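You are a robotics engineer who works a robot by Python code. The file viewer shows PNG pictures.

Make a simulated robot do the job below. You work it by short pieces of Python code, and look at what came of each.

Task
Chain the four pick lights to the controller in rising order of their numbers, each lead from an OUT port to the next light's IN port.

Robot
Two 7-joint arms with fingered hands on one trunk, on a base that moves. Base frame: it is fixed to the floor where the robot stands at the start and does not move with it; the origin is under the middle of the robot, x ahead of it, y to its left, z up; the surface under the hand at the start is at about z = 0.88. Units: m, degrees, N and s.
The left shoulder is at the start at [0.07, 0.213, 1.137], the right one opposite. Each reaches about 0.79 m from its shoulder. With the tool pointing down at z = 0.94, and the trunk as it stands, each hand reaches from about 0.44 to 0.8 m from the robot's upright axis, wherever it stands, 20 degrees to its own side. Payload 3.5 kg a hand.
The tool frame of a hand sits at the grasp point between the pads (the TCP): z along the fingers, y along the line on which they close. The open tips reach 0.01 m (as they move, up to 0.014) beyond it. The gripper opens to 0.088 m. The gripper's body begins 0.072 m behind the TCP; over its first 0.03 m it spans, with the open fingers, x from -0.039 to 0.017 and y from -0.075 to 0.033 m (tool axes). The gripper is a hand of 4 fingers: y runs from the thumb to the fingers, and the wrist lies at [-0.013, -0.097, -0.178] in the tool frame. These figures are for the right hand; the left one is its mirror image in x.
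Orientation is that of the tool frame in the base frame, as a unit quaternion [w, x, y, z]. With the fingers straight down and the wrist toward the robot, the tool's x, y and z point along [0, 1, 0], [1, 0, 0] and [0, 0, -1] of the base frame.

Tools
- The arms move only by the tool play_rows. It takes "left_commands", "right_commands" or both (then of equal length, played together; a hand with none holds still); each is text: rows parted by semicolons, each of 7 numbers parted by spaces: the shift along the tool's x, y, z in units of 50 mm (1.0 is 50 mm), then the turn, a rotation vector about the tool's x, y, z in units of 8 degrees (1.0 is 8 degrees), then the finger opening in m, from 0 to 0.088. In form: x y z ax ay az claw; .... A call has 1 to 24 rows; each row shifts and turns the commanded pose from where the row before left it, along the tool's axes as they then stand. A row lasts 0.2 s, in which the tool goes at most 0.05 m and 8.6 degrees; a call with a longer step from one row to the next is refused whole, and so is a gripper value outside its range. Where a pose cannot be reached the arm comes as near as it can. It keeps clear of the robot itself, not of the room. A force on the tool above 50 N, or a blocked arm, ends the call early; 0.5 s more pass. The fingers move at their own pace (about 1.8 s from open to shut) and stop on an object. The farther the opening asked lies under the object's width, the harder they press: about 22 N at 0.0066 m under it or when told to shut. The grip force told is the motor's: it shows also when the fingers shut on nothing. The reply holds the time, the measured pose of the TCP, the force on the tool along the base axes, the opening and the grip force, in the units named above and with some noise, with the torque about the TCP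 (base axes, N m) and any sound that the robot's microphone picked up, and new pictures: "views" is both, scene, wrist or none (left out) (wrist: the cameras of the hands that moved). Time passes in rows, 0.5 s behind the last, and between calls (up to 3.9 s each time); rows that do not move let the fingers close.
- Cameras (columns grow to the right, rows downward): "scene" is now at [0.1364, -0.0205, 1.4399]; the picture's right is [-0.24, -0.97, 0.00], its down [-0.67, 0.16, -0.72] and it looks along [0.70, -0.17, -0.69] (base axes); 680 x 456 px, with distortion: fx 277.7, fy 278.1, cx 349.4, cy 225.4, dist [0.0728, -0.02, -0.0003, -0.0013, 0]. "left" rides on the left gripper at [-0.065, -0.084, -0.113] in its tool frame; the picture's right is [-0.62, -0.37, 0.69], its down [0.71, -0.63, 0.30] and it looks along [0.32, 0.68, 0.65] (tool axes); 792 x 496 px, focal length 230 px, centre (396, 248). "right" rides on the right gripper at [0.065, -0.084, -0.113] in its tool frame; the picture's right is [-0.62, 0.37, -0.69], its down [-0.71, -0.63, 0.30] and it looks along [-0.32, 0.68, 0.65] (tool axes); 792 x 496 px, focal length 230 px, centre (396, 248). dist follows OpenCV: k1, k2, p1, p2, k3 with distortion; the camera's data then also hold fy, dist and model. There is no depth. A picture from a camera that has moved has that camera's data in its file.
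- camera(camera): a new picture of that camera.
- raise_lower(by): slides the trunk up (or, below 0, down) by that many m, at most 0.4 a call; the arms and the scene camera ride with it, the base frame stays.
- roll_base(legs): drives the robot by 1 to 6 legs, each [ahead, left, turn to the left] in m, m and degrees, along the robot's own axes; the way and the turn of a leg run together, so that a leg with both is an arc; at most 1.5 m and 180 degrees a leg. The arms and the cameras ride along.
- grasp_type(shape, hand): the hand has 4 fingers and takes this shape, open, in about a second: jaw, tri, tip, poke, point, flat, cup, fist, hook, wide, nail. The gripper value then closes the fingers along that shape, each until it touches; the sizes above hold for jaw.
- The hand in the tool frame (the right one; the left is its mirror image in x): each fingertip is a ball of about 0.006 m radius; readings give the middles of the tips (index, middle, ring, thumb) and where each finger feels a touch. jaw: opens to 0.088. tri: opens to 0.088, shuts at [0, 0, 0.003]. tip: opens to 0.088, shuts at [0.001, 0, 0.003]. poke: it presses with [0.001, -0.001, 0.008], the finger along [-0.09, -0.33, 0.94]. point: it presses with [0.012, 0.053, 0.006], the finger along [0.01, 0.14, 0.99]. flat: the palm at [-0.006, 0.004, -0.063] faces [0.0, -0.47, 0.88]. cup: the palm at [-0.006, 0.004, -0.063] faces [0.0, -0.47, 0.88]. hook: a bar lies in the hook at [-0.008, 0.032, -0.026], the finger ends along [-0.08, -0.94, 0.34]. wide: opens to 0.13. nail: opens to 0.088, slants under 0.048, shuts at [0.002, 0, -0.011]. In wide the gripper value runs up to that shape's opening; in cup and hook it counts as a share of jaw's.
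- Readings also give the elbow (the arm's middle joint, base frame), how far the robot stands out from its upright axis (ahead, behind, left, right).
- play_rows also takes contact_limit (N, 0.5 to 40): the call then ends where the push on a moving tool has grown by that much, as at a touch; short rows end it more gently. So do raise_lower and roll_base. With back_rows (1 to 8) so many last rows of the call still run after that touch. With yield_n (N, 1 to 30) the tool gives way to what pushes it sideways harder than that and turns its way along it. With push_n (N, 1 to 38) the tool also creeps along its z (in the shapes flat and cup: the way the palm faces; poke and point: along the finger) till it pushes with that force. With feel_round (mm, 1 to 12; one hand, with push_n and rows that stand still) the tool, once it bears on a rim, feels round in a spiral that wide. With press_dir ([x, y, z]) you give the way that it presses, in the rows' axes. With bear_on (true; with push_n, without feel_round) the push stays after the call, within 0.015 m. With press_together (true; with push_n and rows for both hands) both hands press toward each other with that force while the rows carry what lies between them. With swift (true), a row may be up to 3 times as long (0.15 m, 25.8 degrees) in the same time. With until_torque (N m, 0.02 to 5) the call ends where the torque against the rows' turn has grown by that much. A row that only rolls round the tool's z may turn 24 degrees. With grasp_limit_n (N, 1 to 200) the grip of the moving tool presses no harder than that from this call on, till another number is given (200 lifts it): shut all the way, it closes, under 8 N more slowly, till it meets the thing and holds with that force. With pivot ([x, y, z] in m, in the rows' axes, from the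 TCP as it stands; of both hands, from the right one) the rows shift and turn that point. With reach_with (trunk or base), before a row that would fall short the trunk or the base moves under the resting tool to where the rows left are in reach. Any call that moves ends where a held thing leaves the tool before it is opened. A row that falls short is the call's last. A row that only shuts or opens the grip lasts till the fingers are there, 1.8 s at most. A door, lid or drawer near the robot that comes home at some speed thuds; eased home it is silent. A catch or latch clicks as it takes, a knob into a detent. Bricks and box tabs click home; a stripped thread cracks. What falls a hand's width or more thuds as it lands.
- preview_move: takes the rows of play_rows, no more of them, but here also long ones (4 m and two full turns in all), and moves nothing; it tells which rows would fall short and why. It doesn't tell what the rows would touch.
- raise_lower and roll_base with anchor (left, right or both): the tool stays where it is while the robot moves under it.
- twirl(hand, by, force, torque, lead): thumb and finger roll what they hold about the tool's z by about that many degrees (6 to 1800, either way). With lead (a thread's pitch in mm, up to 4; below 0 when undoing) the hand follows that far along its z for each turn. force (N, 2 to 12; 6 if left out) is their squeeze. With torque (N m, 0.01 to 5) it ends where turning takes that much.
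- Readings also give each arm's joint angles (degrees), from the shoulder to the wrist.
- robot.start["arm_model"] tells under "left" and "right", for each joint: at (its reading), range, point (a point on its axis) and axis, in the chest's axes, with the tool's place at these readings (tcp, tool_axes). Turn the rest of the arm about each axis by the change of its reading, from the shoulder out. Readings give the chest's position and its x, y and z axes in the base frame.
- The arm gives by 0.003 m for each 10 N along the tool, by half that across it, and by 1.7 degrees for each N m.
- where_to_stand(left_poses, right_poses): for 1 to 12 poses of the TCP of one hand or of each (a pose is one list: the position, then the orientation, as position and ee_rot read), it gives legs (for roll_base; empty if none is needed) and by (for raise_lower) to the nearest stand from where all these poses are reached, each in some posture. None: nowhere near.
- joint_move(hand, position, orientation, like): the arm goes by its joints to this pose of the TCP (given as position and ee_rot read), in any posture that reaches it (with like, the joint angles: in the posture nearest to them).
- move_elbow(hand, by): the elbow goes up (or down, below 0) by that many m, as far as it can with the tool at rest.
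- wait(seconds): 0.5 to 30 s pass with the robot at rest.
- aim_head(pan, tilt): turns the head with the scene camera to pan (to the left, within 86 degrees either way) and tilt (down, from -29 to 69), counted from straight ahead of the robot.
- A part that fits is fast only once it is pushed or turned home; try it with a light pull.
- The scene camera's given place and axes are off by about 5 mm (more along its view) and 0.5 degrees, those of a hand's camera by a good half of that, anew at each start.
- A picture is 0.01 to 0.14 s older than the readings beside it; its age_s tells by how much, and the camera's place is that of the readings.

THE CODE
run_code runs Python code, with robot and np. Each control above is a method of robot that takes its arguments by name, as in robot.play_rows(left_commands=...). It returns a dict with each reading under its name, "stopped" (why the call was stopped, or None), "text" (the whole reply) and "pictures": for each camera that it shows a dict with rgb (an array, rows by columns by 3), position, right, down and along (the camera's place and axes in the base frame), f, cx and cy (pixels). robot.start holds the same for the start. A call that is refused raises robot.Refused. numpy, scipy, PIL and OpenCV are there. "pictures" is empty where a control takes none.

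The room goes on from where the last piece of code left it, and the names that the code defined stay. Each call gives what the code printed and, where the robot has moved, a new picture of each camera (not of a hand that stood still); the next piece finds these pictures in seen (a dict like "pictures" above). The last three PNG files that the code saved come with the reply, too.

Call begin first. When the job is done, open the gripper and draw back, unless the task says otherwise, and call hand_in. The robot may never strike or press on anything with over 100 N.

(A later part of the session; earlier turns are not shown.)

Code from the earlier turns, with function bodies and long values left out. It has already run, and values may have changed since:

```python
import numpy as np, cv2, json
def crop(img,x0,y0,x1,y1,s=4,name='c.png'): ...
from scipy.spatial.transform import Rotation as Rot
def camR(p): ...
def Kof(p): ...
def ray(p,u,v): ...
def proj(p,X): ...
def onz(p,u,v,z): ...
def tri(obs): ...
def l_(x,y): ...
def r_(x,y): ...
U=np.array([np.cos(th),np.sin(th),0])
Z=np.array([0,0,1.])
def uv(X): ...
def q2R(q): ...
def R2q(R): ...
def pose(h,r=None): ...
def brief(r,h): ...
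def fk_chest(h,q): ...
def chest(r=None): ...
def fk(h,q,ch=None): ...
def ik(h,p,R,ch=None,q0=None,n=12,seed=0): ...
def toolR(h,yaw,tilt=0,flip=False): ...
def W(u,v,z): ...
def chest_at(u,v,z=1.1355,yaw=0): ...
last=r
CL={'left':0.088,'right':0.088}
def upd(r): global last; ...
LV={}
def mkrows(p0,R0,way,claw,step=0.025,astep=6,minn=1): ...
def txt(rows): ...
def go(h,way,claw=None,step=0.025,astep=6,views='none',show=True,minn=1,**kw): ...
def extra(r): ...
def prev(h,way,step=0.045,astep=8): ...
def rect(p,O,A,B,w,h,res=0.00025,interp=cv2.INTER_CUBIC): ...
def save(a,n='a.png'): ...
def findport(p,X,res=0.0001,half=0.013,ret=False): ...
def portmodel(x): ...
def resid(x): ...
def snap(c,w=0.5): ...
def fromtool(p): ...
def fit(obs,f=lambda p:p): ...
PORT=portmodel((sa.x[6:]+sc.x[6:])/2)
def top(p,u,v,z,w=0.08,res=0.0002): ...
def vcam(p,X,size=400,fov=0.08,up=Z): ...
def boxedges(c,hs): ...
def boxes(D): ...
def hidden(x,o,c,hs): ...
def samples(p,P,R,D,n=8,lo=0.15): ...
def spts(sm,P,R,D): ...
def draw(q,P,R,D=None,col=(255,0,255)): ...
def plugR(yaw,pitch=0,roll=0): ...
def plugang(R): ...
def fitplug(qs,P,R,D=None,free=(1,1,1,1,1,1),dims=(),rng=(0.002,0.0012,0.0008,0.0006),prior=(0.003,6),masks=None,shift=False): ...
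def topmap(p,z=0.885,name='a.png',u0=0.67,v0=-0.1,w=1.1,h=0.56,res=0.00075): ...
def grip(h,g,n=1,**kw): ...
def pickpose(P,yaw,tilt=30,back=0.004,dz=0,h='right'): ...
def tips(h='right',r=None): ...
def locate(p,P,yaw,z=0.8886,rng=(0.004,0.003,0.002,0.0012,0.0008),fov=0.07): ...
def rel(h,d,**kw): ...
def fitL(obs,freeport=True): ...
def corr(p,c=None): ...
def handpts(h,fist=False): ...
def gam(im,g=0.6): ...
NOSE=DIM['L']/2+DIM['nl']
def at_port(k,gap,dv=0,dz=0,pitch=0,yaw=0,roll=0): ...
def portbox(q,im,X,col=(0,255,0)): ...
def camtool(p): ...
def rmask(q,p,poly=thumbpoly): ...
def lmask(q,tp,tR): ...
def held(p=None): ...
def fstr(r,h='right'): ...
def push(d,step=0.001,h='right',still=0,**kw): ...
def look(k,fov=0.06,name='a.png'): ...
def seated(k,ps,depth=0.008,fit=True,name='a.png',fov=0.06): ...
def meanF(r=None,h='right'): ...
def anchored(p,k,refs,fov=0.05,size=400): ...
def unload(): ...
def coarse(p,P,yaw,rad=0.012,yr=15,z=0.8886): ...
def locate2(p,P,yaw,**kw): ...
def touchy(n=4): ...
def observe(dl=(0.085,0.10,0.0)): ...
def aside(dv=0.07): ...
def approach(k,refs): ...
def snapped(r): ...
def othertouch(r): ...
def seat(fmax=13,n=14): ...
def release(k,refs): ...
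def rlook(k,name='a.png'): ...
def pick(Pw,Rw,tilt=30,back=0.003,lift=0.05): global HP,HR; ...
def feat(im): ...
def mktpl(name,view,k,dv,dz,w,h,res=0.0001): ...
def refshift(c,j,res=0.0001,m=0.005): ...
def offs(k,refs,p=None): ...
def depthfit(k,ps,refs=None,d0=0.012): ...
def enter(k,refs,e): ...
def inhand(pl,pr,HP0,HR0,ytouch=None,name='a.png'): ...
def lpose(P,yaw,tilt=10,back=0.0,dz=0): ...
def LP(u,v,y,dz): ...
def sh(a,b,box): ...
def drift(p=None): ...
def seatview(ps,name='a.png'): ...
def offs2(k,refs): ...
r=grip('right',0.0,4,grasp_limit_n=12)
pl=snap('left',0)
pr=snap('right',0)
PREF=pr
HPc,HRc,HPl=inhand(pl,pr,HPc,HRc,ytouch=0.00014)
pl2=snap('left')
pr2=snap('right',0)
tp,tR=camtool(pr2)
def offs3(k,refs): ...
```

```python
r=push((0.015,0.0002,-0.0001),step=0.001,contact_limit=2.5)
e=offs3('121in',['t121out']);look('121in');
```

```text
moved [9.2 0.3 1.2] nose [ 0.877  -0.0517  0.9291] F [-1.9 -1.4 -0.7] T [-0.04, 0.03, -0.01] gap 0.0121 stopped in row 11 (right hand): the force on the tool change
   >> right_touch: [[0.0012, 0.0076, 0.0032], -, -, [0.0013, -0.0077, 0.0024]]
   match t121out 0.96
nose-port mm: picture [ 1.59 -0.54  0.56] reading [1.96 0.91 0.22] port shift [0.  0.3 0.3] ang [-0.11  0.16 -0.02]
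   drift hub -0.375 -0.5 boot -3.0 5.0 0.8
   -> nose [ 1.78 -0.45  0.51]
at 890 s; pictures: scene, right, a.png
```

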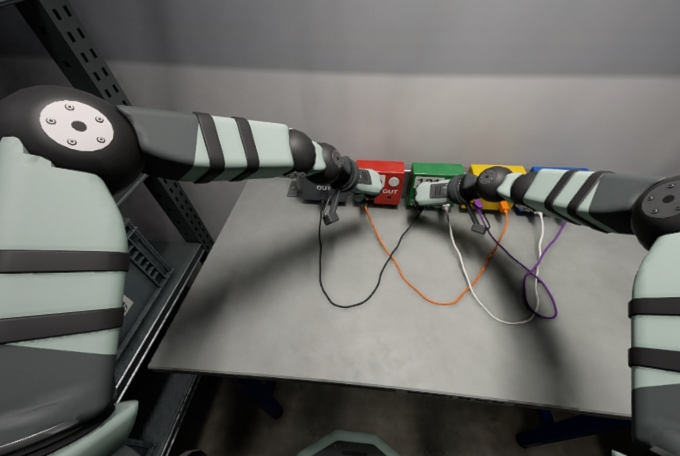

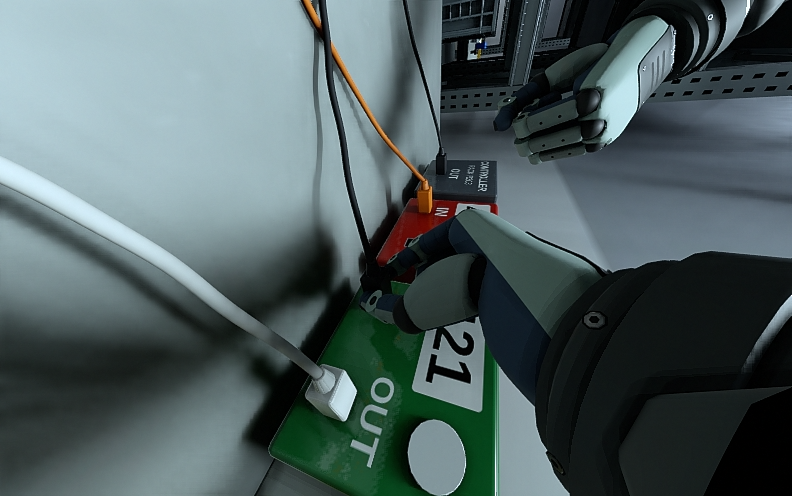

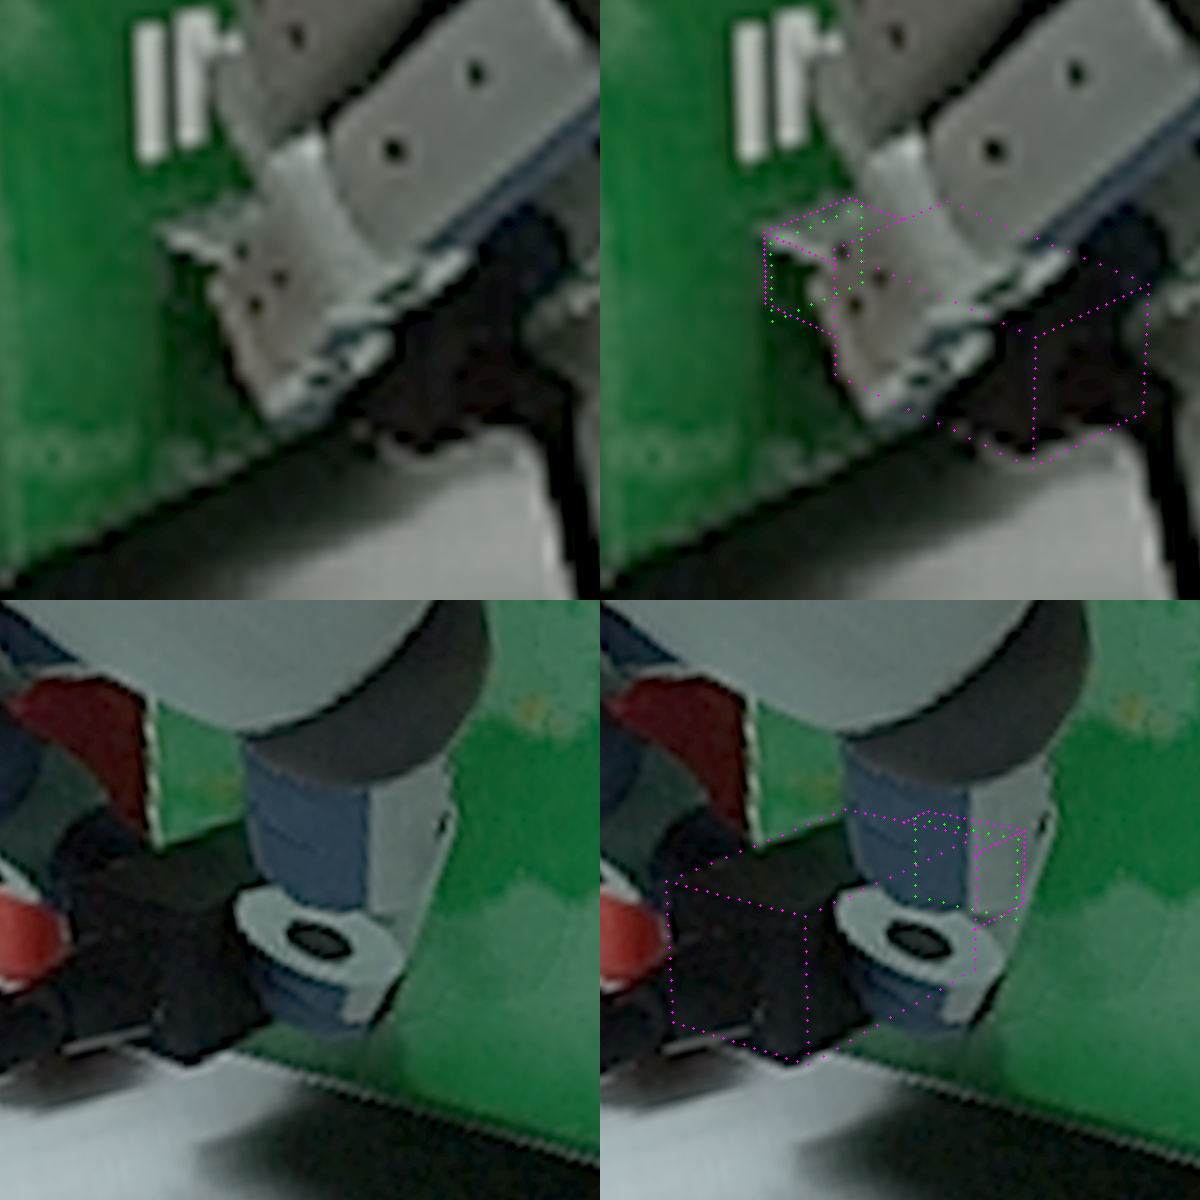

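```python
for i in range(4):
    r=push((0.0013,0,0),step=0.002,still=3);F=meanF()
    if F[0]<-5.5: break
e=offs3('121in',['t121out']);look('121in');
```

```text
moved [ 0.3 -0.4  0.2] nose [ 0.8773 -0.052   0.9294] F [-2.9  0.   0.7] T [0.02, -0.01, -0.06] gap 0.0121 
   >> right_mean force: [-3.25, 0.36, -0.32]
   >> right_touch: [[0.0013, 0.0075, 0.0031], -, -, [0.0012, -0.0077, 0.0016]]
moved [0.2 0.3 0.4] nose [ 0.8775 -0.0517  0.9298] F [-4.4 -0.7  0.3] T [-0.04, 0.03, -0.02] gap 0.0121 
   >> right_mean force: [-4.79, -0.57, -0.49]
   >> right_touch: [[0.0003, 0.0077, 0.0043], -, -, [0.0022, -0.0084, 0.0029]]
moved [ 0.2 -0.1  0.2] nose [ 0.8777 -0.0518  0.9299] F [-7.2 -1.1  0.4] T [-0.02, 0.06, -0.03] gap 0.0114 
   >> right_mean force: [-6.77, 0.0, -0.3]
   >> right_touch: [[0.0009, 0.0082, 0.0033], -, -, [0.0024, -0.0085, 0.0029]]
   match t121out 0.96
nose-port mm: picture [ 2.54 -0.59  1.  ] reading [2.68 0.8  0.96] port shift [0.  0.7 0.9] ang [-0.09 -0.06  0.04]
   drift hub -0.75 -1.125 boot -3.25 3.75 0.8
   -> nose [ 2.61 -0.56  0.99]
at 894 s; pictures: scene, a.png
```

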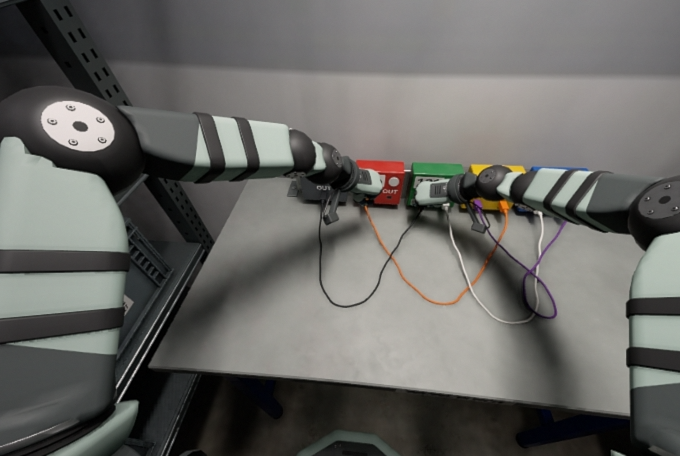

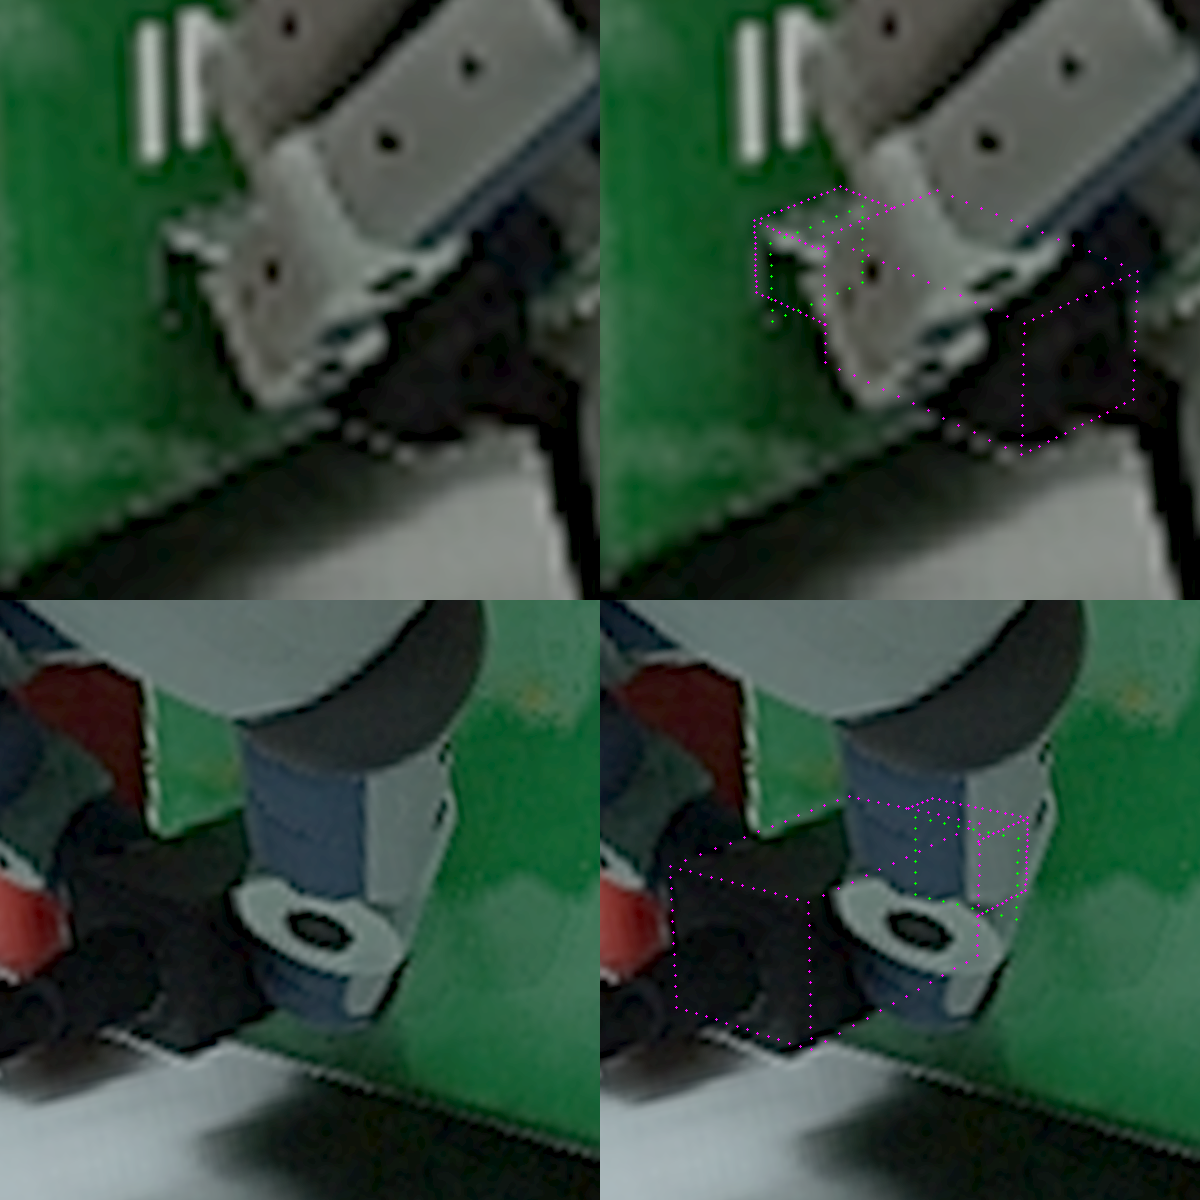

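```python
r=grip('right',0.0,3,grasp_limit_n=20);brief(r,'right');extra(r)
r=push((0,0,-0.0008),step=0.002,still=3)
e=offs3('121in',['t121out'])
r=push((0,-0.0006,0),step=0.002,still=3)
e=offs3('121in',['t121out']);look('121in');seatview([PREF,LV['right']],'b.png')
```

```text
right uv [ 0.8524 -0.0528  0.9318] F(uv) [-3.7 -1.7 -0.1] T [-0.01, 0.04, -0.04] gap 0.0103 gf 19.8 stop None t 894.5
   >> left_mean force: [0.16, 0.02, -0.11]
   >> right_mean force: [-4.76, -0.88, -0.24]
   >> right_touch: [[-0.0006, 0.0081, 0.0039], -, -, [0.0, -0.0085, 0.0029]]
   >> right joints allow a turn about the tool's z of: [170.0, -160.0]
moved [-0.  -0.8 -1.8] nose [ 0.8796 -0.0533  0.9283] F [-3.5 -1.4 -0.2] T [-0.01, 0.03, 0.0] gap 0.0103 
   >> right_mean force: [-2.97, -0.63, -0.06]
   >> right_touch: [[-0.0001, 0.0083, 0.0021], -, -, [0.0004, -0.0085, 0.0031]]
   match t121out 0.94
nose-port mm: picture [ 6.53 -0.2  -0.78] reading [ 4.58 -0.68 -0.53] port shift [ 0.  -0.2  2. ] ang [-0.16  0.18  0.05]
   drift hub 0.875 -0.125 boot -2.125 5.0 0.86
   -> nose [ 5.56 -0.69 -0.54]
moved [0. 0. 0.] nose [ 0.8796 -0.0533  0.9283] F [-2.9  0.3  0.9] T [0.0, 0.03, -0.02] gap 0.0103 
   >> right_mean force: [-2.7, -0.56, -0.28]
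   >> right_touch: [[-0.0002, 0.0082, 0.003], -, -, [0.0006, -0.008, 0.0028]]
   match t121out 0.94
nose-port mm: picture [ 6.52 -0.19 -0.78] reading [ 4.58 -0.68 -0.53] port shift [ 0.  -0.2  2. ] ang [-0.15  0.18  0.05]
   drift hub 0.875 -0.125 boot -2.125 5.0 0.87
   -> nose [ 5.55 -0.68 -0.54]
at 898 s; pictures: scene, a.png, b.png
```

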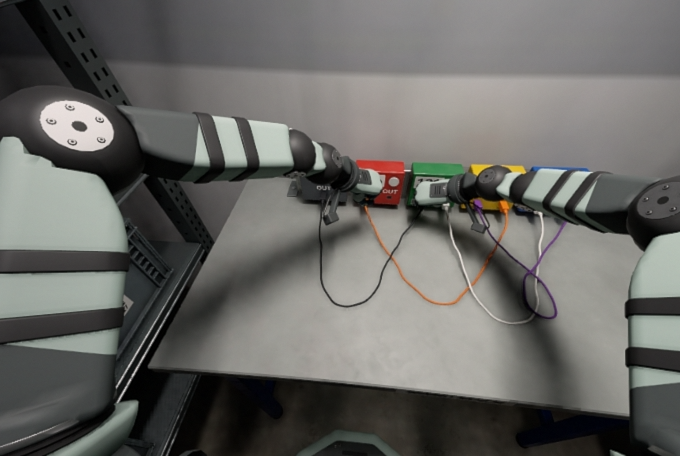

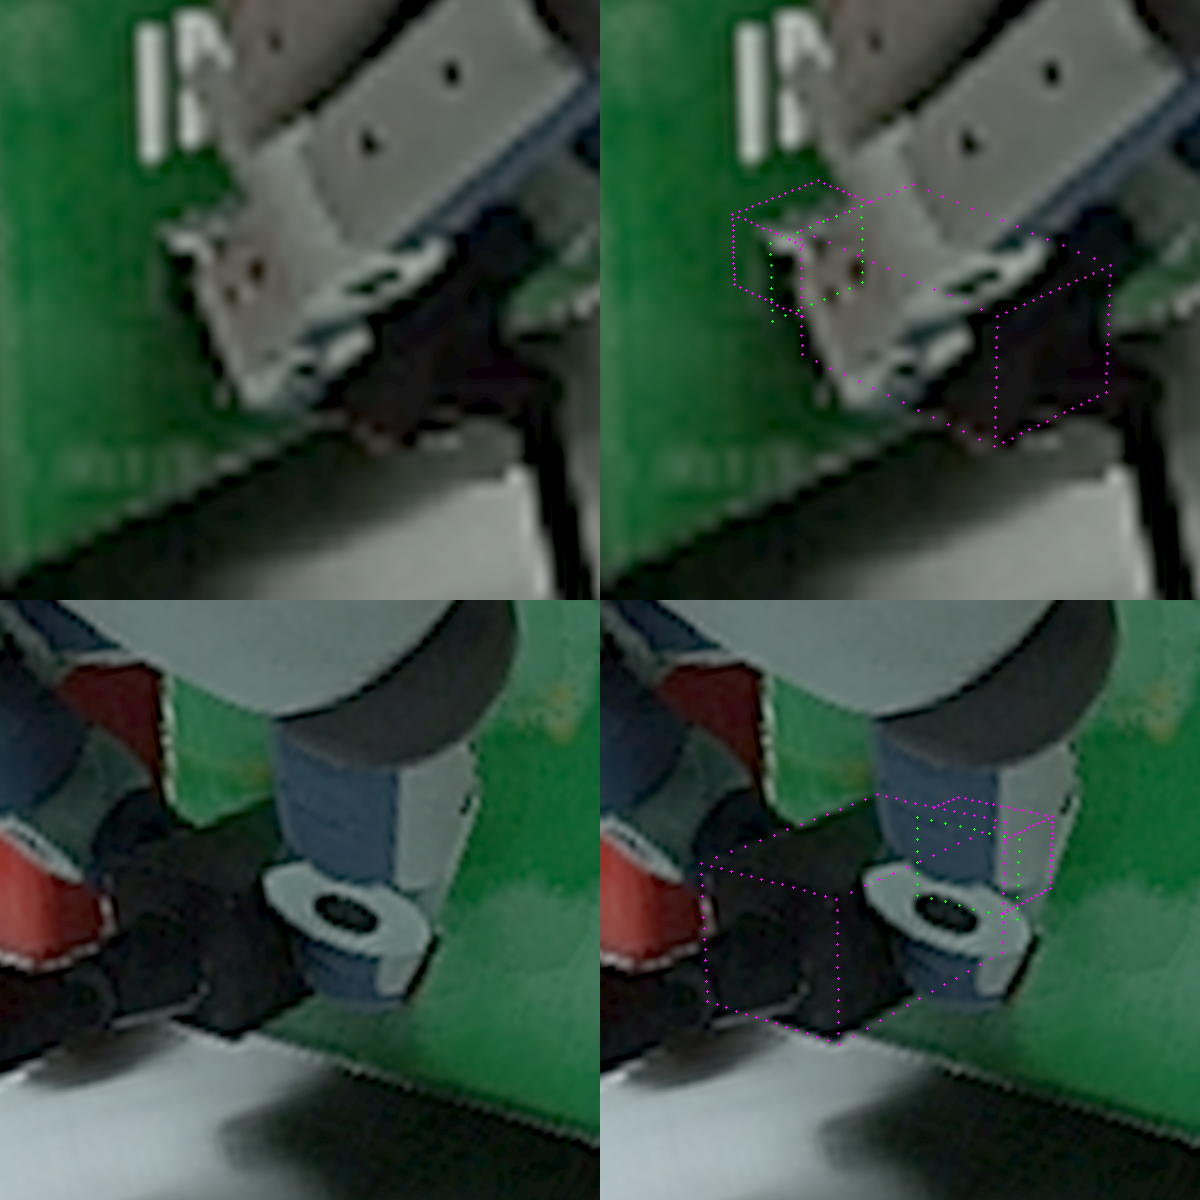

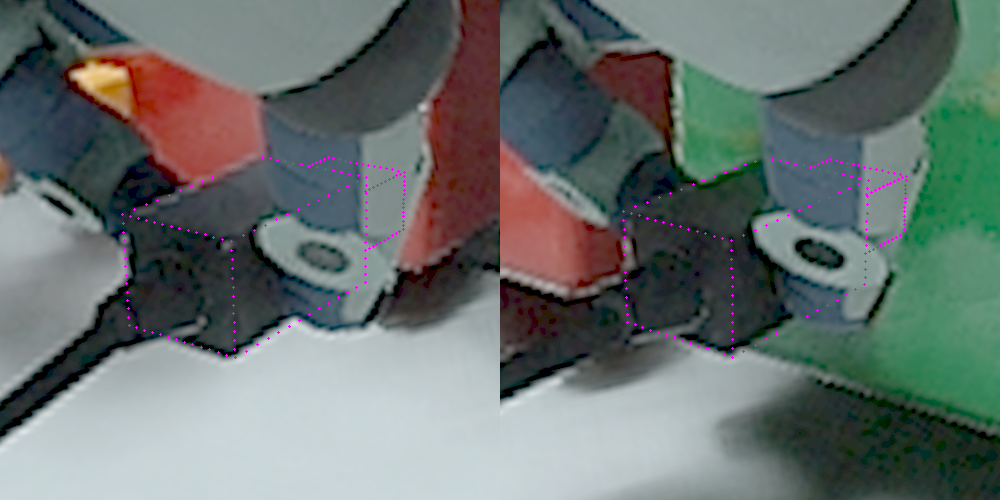

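```python
ok=seat();print(ok)
e=offs3('121in',['t121out']);look('121in');
```

```text
moved [ 0.5 -0.1  0.3] nose [ 0.8801 -0.0535  0.9286] F [-4.4 -0.4 -0.7] T [0.01, 0.03, 0.0] gap 0.0103 
   >> right_mean force: [-4.74, 0.04, -0.12]
   >> right_touch: [[-0.0006, 0.0077, 0.0025], -, -, [-0.0005, -0.0084, 0.0015]]
moved [0.5 1.9 0.4] nose [ 0.8806 -0.0516  0.929 ] F [-6.2 -0.5  0.9] T [-0.03, 0.01, 0.03] gap 0.0104 
   >> right_mean force: [-6.55, 0.31, 0.55]
   >> right_touch: [[0.0, 0.0082, 0.0031], -, -, [0.0007, -0.0084, 0.0021]]
moved [ 1.3 -0.8  0.1] nose [ 0.8819 -0.0524  0.929 ] F [-8.2 -0.9  1.3] T [0.0, 0.05, -0.05] gap 0.0104 
   >> right_mean force: [-8.07, 0.34, 1.0]
   >> right_touch: [[0.0017, 0.008, 0.0035], -, -, [0.0001, -0.0082, 0.003]]
moved [ 0.5  0.4 -2.5] nose [ 0.8823 -0.0521  0.9265] F [-11.1  -0.8   1.1] T [-0.08, 0.04, -0.03] gap 0.0107 
   >> right_mean force: [-10.74, 0.09, 1.35]
   >> right_touch: [[0.0015, 0.0078, 0.0027], -, -, [0.0009, -0.008, 0.0031]]
moved [ 1.  -0.7  1.3] nose [ 0.8833 -0.0527  0.9277] F [-12.5  -0.9   1.6] T [-0.09, 0.05, -0.03] gap 0.0107 
   >> right_mean force: [-12.93, 0.79, 1.74]
   >> right_touch: [[0.0009, 0.0076, 0.0033], -, -, [0.0023, -0.0082, 0.0032]]
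moved [0.5 0.2 0.1] nose [ 0.8838 -0.0525  0.9278] F [-13.9  -1.4   1.4] T [-0.05, 0.04, -0.03] gap 0.0107 
   >> right_mean force: [-14.19, 0.08, 1.93]
   >> right_touch: [[0.0017, 0.0089, 0.0026], -, -, [0.0023, -0.0076, 0.0032]]
moved [ 0.   0.  -0.1] nose [ 0.8838 -0.0525  0.9278] F [-14.6  -1.1   2.4] T [-0.07, 0.04, 0.0] gap 0.0107 
   >> right_mean force: [-14.77, 0.31, 1.47]
   >> right_touch: [[0.0008, 0.0086, 0.0025], -, -, [0.0018, -0.008, 0.0029]]
moved [0.3 0.9 1.6] nose [ 0.8841 -0.0516  0.9293] F [-14.5  -2.6   3.1] T [-0.06, 0.07, -0.05] gap 0.0107 
   >> right_mean force: [-14.79, -0.47, 2.09]
   >> right_touch: [[0.001, 0.0077, 0.0029], -, -, [0.0019, -0.0078, 0.0024]]
moved [ 0.3 -0.3  0.3] nose [ 0.8844 -0.0517  0.9295] F [-14.1  -1.3  -0.6] T [-0.07, 0.04, -0.02] gap 0.0107 
   >> right_mean force: [-14.11, 0.23, 0.38]
   >> right_touch: [[0.0018, 0.0078, 0.0035], -, -, [0.0021, -0.0084, 0.0028]]
moved [0.2 0.4 0.1] nose [ 0.8847 -0.0514  0.9298] F [-14.7  -0.8   3. ] T [-0.04, 0.05, -0.05] gap 0.0107 
   >> right_mean force: [-14.88, 0.3, 2.52]
   >> right_touch: [[0.001, 0.008, 0.0028], -, -, [0.001, -0.0078, 0.0025]]
moved [-0.2 -0.1  0. ] nose [ 0.8845 -0.0515  0.9298] F [-13.3  -1.4   1.7] T [0.0, 0.05, -0.04] gap 0.0106 
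   >> right_mean force: [-13.5, 0.59, 1.63]
   >> right_touch: [[0.0011, 0.009, 0.0028], -, -, [0.0013, -0.0079, 0.003]]
False
   match t121out 0.95
nose-port mm: picture [10.    0.31 -0.57] reading [9.52 1.01 0.97] port shift [-0.   1.5  0.1] ang [ 0.24 -0.23  0.01]
   drift hub 0.375 -1.125 boot -3.75 5.0 0.86
   -> nose [ 9.76  0.19 -0.51]
at 909 s; pictures: scene, right, a.png
```

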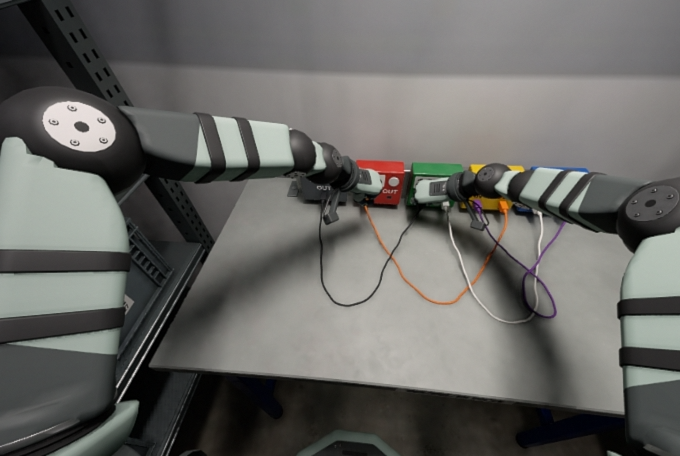

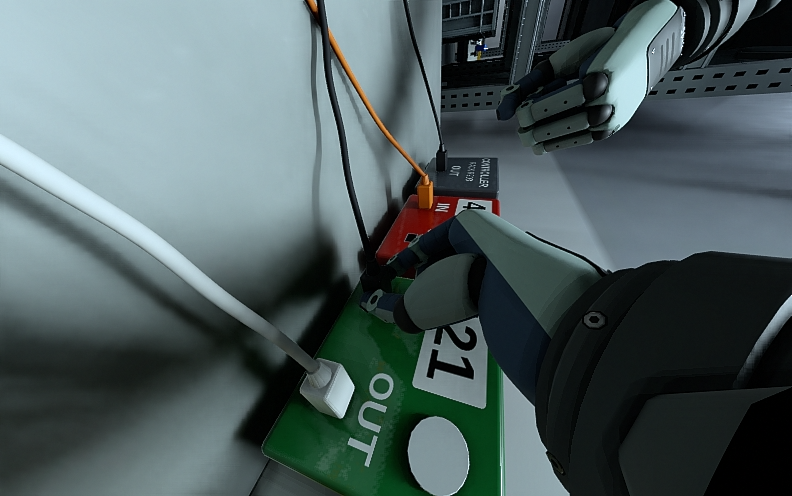

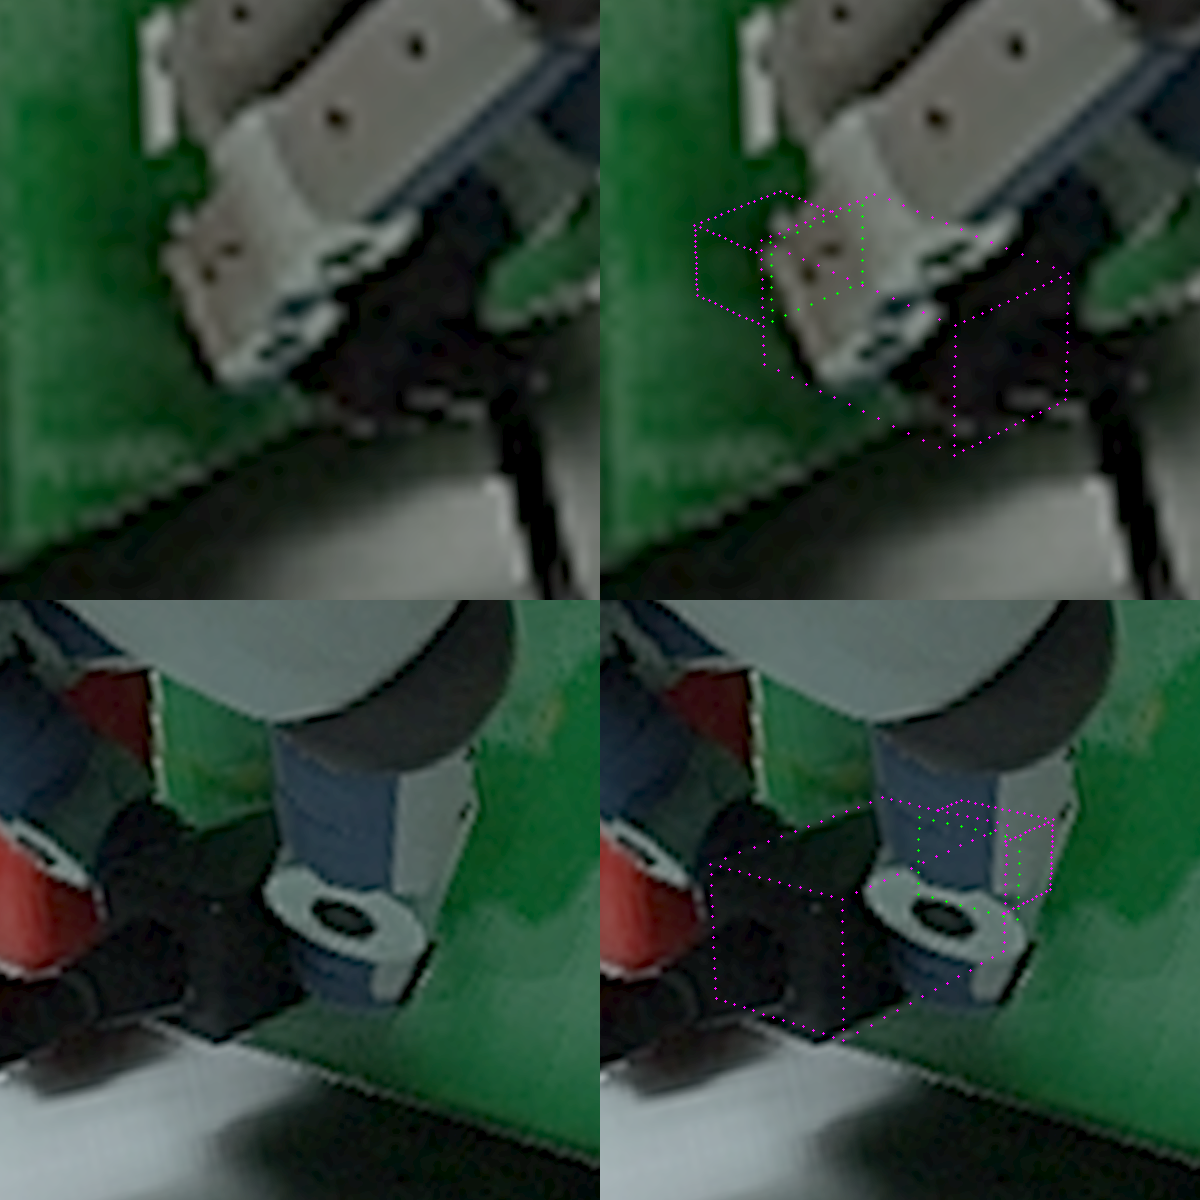

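```python
def twist(rv,d=(0,0,0),still=3):
    p,R=pose('right');P,_=held();Q=Rot.from_rotvec(np.radians(W(*rv))).as_matrix()
    rows=mkrows(p,R,[(P+Q@(p-P)+W(*d),Q@R)],CL['right'],0.002,1.0)+[np.r_[np.zeros(6),CL['right']]]*still
    r=upd(robot.play_rows(right_commands=txt(rows),views='none'))
    P,Rp=held();print('twist',rv,'nose',uv(P+Rp[:,0]*NOSE),'F',meanF().round(1),'T',uv(np.array(r['right_ft_torque'])).round(2),'snap',snapped(r));return r
done=False
for rv,d in (((-2,0,0),(0,0,0.0005)),((0,0,-1.5),(0,0,0)),((0,1.5,0),(0,0,0))):
    r=twist(rv,d)
    if snapped(r): done=True;break
if not done:
    for i in range(3):
        r=push((0.0012,0,0),step=0.002,still=3)
        if snapped(r): done=True;break
        if meanF()[0]<-17: break
print(done)
e=offs3('121in',['t121out']);look('121in');
```

```text
twist (-2, 0, 0) nose [ 0.8851 -0.0516  0.9286] F [-10.5  -2.1   0.4] T [-0.    0.04 -0.03] snap False
twist (0, 0, -1.5) nose [ 0.8868 -0.0532  0.9273] F [-7.9 -2.   0. ] T [ 0.03 -0.03 -0.03] snap True
True
   match t121out 0.96
nose-port mm: picture [12.1  -1.27 -0.46] reading [11.93 -0.45 -1.44] port shift [0.  0.  0.5] ang [-1.25 -0.18 -1.92]
   drift hub 1.5 0.5 boot -1.125 -0.75 0.88
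   -> nose [12.02 -1.32 -0.44]
at 912 s; pictures: scene, a.png
```

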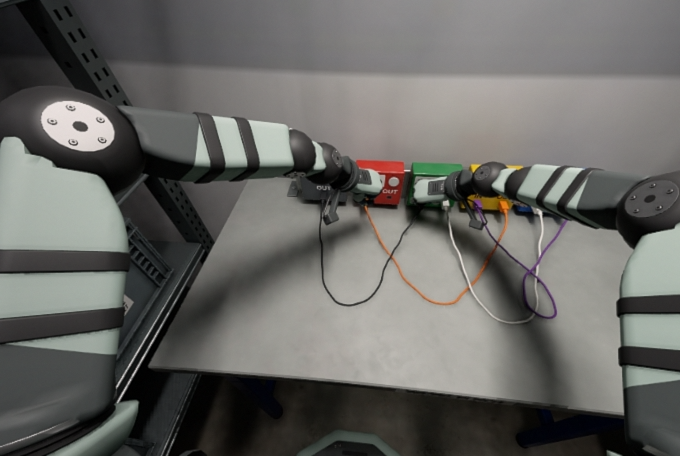

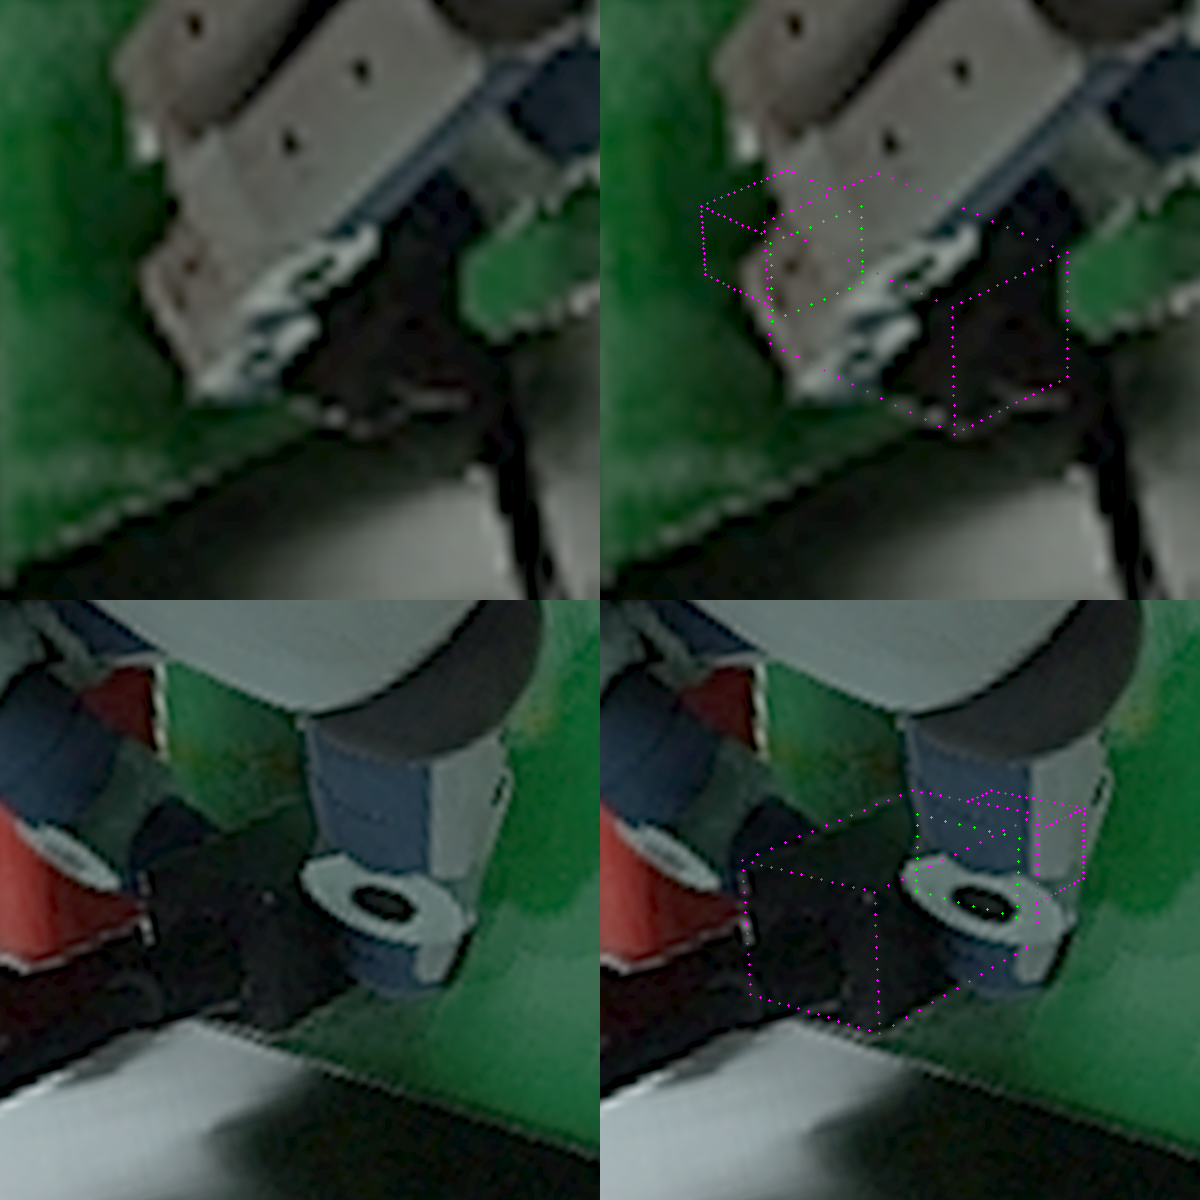

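```python
upd(robot.wait(seconds=0.5));print(meanF())
release('121in',['t121out'])
```

```text
[-7.0889 -1.8376  0.57  ]
moved [-1.   0.2  2. ] nose [ 0.886  -0.0529  0.9297] F [-2.1  1.2 -0.5] T [0.05, 0.02, -0.01] gap 0.0104 
   >> right_mean force: [-2.25, 0.51, -0.74]
   >> right_touch: [[-0.0002, 0.008, 0.0029], -, -, [-0.0001, -0.008, 0.0033]]
right uv [ 0.8583 -0.0517  0.9306] F(uv) [-1.1 -0.   0.8] T [-0.01, 0.0, 0.0] gap 0.0325 gf 0.1 stop None t 915.5
   >> left_mean force: [0.07, 0.0, 0.15]
   >> right_mean force: [-0.81, 0.17, -0.33]
   >> right joints allow a turn about the tool's z of: [160.0, -150.0]
moved [-11.4  -0.7   1.7] nose [ 0.8741 -0.0526  0.9306] F [0.1 0.1 0.1] T [0.01, -0.02, 0.0] gap 0.0325 
moved [-9.  -1.4 36.1] nose [ 0.8651 -0.054   0.9667] F [ 0.2 -0.1  0.8] T [0.02, 0.01, 0.0] gap 0.0325 
   match t121out 0.95
121in nose depth, dv, dz (mm) [10.9 -0.1 -0.1]
at 918 s; pictures: scene, right, a.png
```

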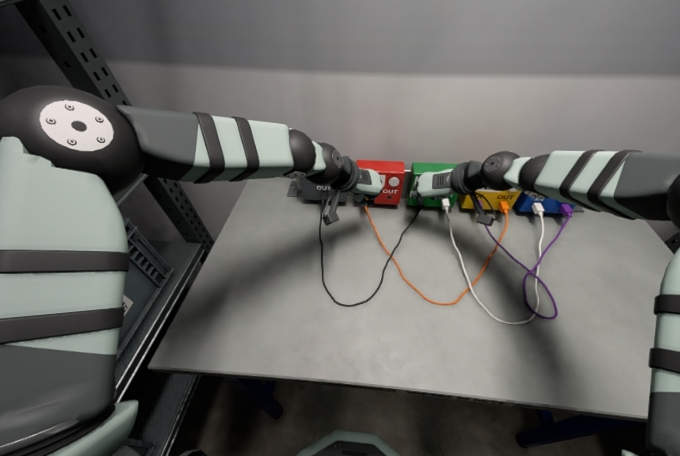

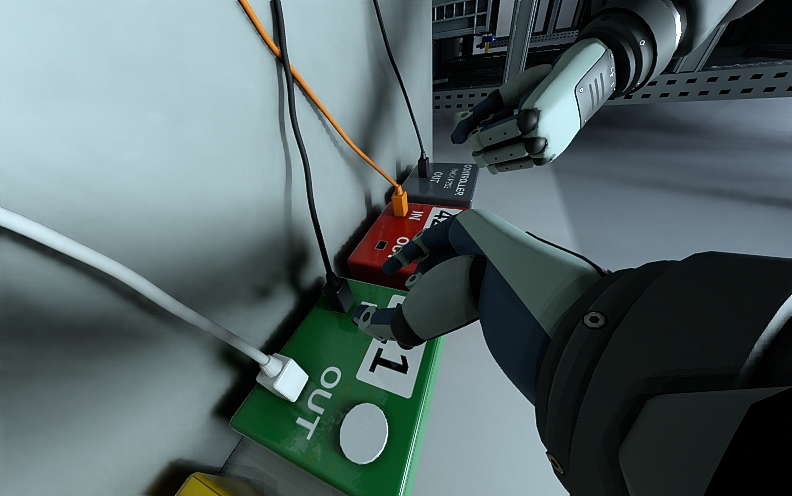

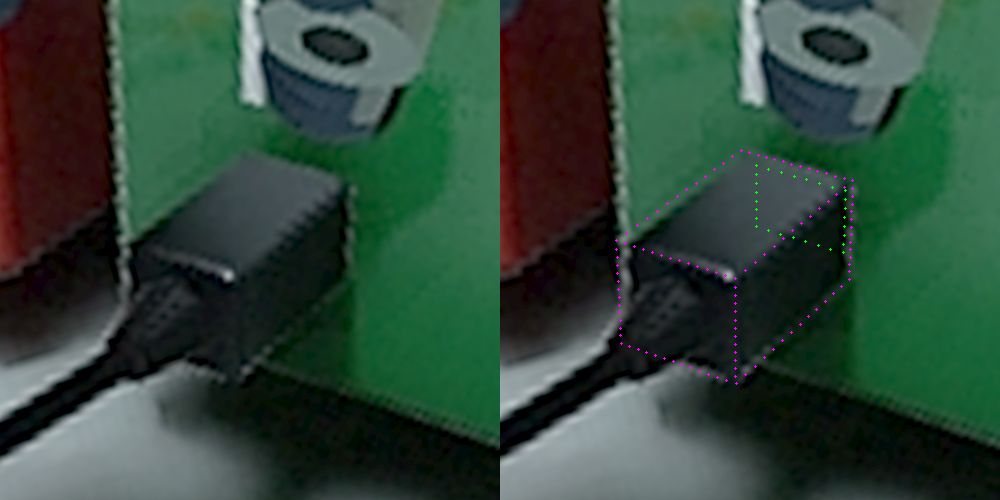

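```python
go('left',[(W(0.75,0.16,1.06),toolR('left',40,25)),(W(0.70,0.22,1.12),toolR('left',62,20))],step=0.02,show=False);print(last['stands out'])
go('right',(W(0.82,-0.05,0.99),toolR('right',0,32)),step=0.012,show=False)
shots={}
for k in ('421in','121in','121out','321in','321out','221in','221out'):
    v=uv(PORT[k])[1]
    r=go('right',(W(0.835,v+0.028,0.99),toolR('right',0,25)),step=0.025,show=False)
    if r['stopped']: print(k,r['stopped']);break
    shots[k]=snap('right')
ims=[]
for k,p in shots.items():
    q=vcam(corr(p),PORT[k]-0.012*U+0.005*Z,370,0.062);im=gam(q['rgb'],0.55).copy();cv2.putText(im,k,(5,360),0,0.7,(255,255,0),2);ims.append(im)
while len(ims)<8: ims.append(np.zeros_like(ims[0]))
save(np.vstack([np.hstack(ims[:4]),np.hstack(ims[4:])]))
```

```text
[0.669, 0.265, 0.376, 0.367]
at 937 s; pictures: scene, right, left, a.png
```

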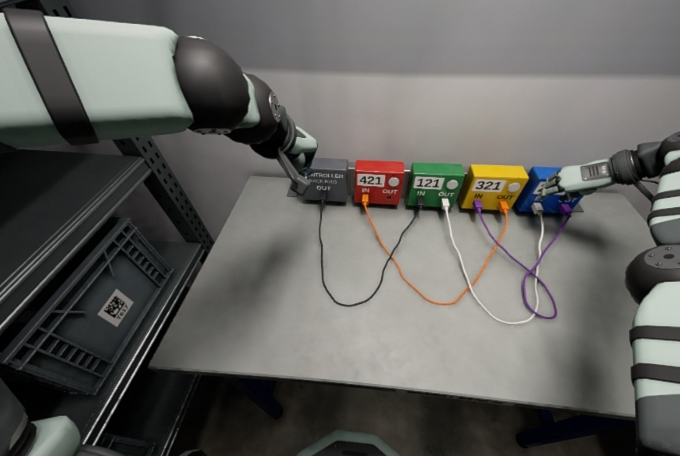

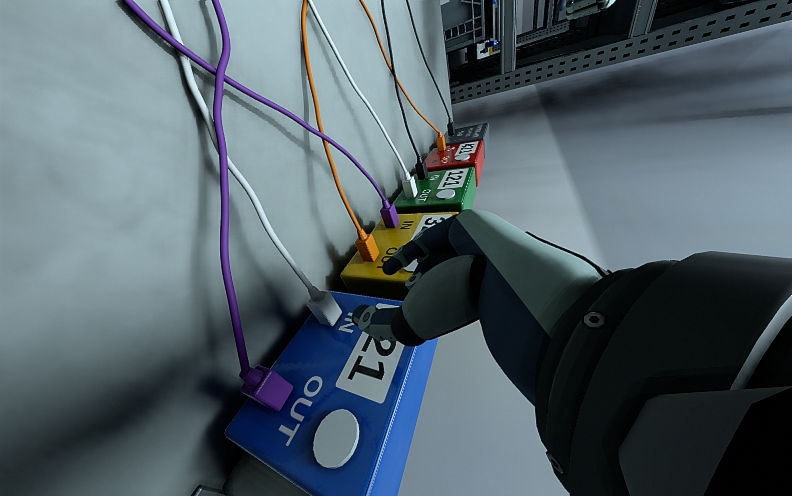

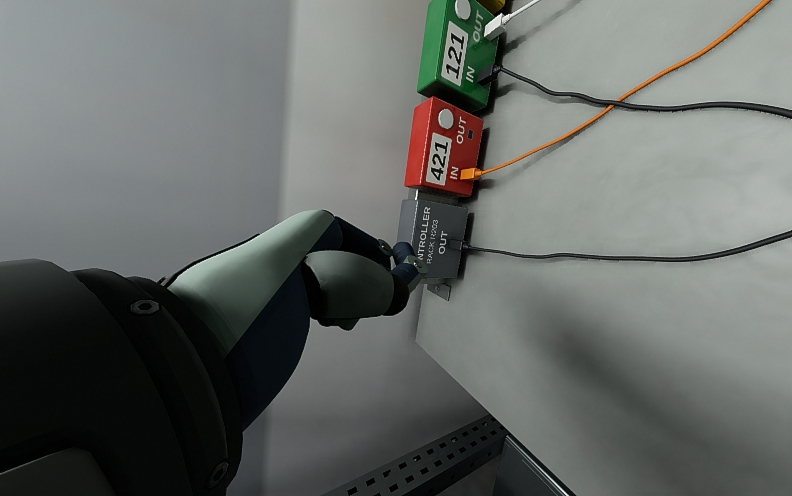

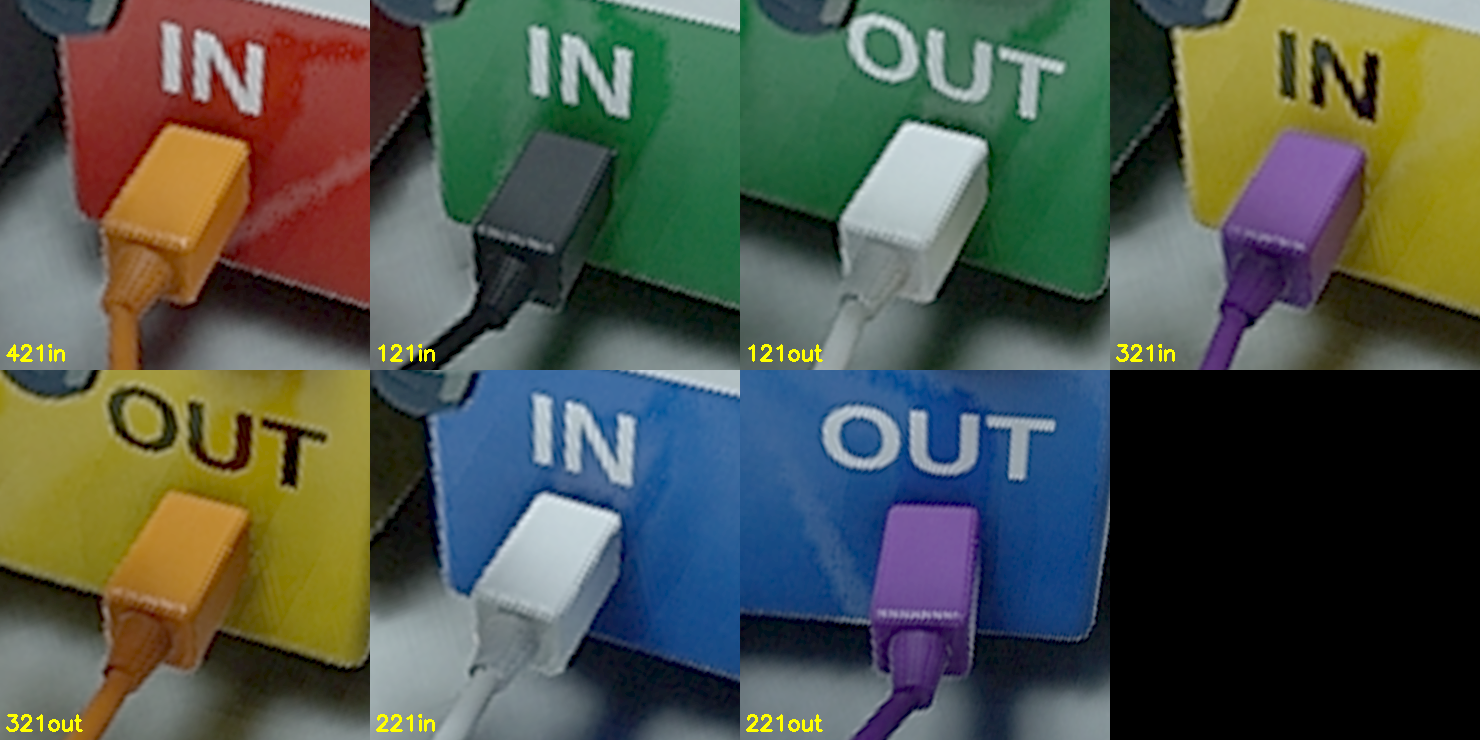

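```python
go('right',[(W(0.78,-0.31,1.03),toolR('right',-10,25)),(W(0.70,-0.24,1.11),toolR('right',-60,15))],step=0.02)
r=upd(robot.roll_base(legs=[[-0.15,-0.13,0]]));print(r['stopped'],uv(np.array(r['chest position'])),r['stands out'])
r=upd(robot.grasp_type(shape='jaw',hand='left'));r=upd(robot.grasp_type(shape='jaw',hand='right'))
grip('right',0.088,2,grasp_limit_n=200);r=grip('left',0.088,2)
print(r['left_finger_gap'],r['right_finger_gap'],uv(pose('left')[0]),uv(pose('right')[0]))
p,R=pose('left');go('left',(p+W(0,0.17,0.02),R),show=False);print(last['stands out'])
p,R=pose('right');go('right',(p+W(0,-0.05,0.02),R),show=False);print(last['stands out'])
upd(robot.aim_head(pan=-2,tilt=42))
upd(robot.wait(seconds=3))
s=snap('scene');topmap(s,z=0.9,u0=0.72,v0=-0.1,w=1.0,h=0.6)
snap('right',0);snap('left',0);
```

```text
right uv [ 0.7004 -0.2387  1.1079] F(uv) [-0.   1.  -0.3] T [-0.01, -0.01, 0.02] gap 0.0325 gf 0.0 stop None t 941.4
   err mm [ 0.4135  1.2795 -2.1   ] deg [-0.27  0.03  0.12] q [167.3, 44.2, 20.7, 106.8, 39.3, -18.8, -69.0]
   >> right joints allow a turn about the tool's z of: [150.0, -190.0]
None [ 0.0368 -0.054   1.1373] [0.55, 0.265, 0.375, 0.49]
0.0824 0.0815 [0.5516 0.0883 1.1225] [ 0.5491 -0.3694  1.1085]
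[0.582, 0.265, 0.496, 0.489]
[0.582, 0.265, 0.495, 0.499]
at 957 s; pictures: scene, right, left, a.png
```

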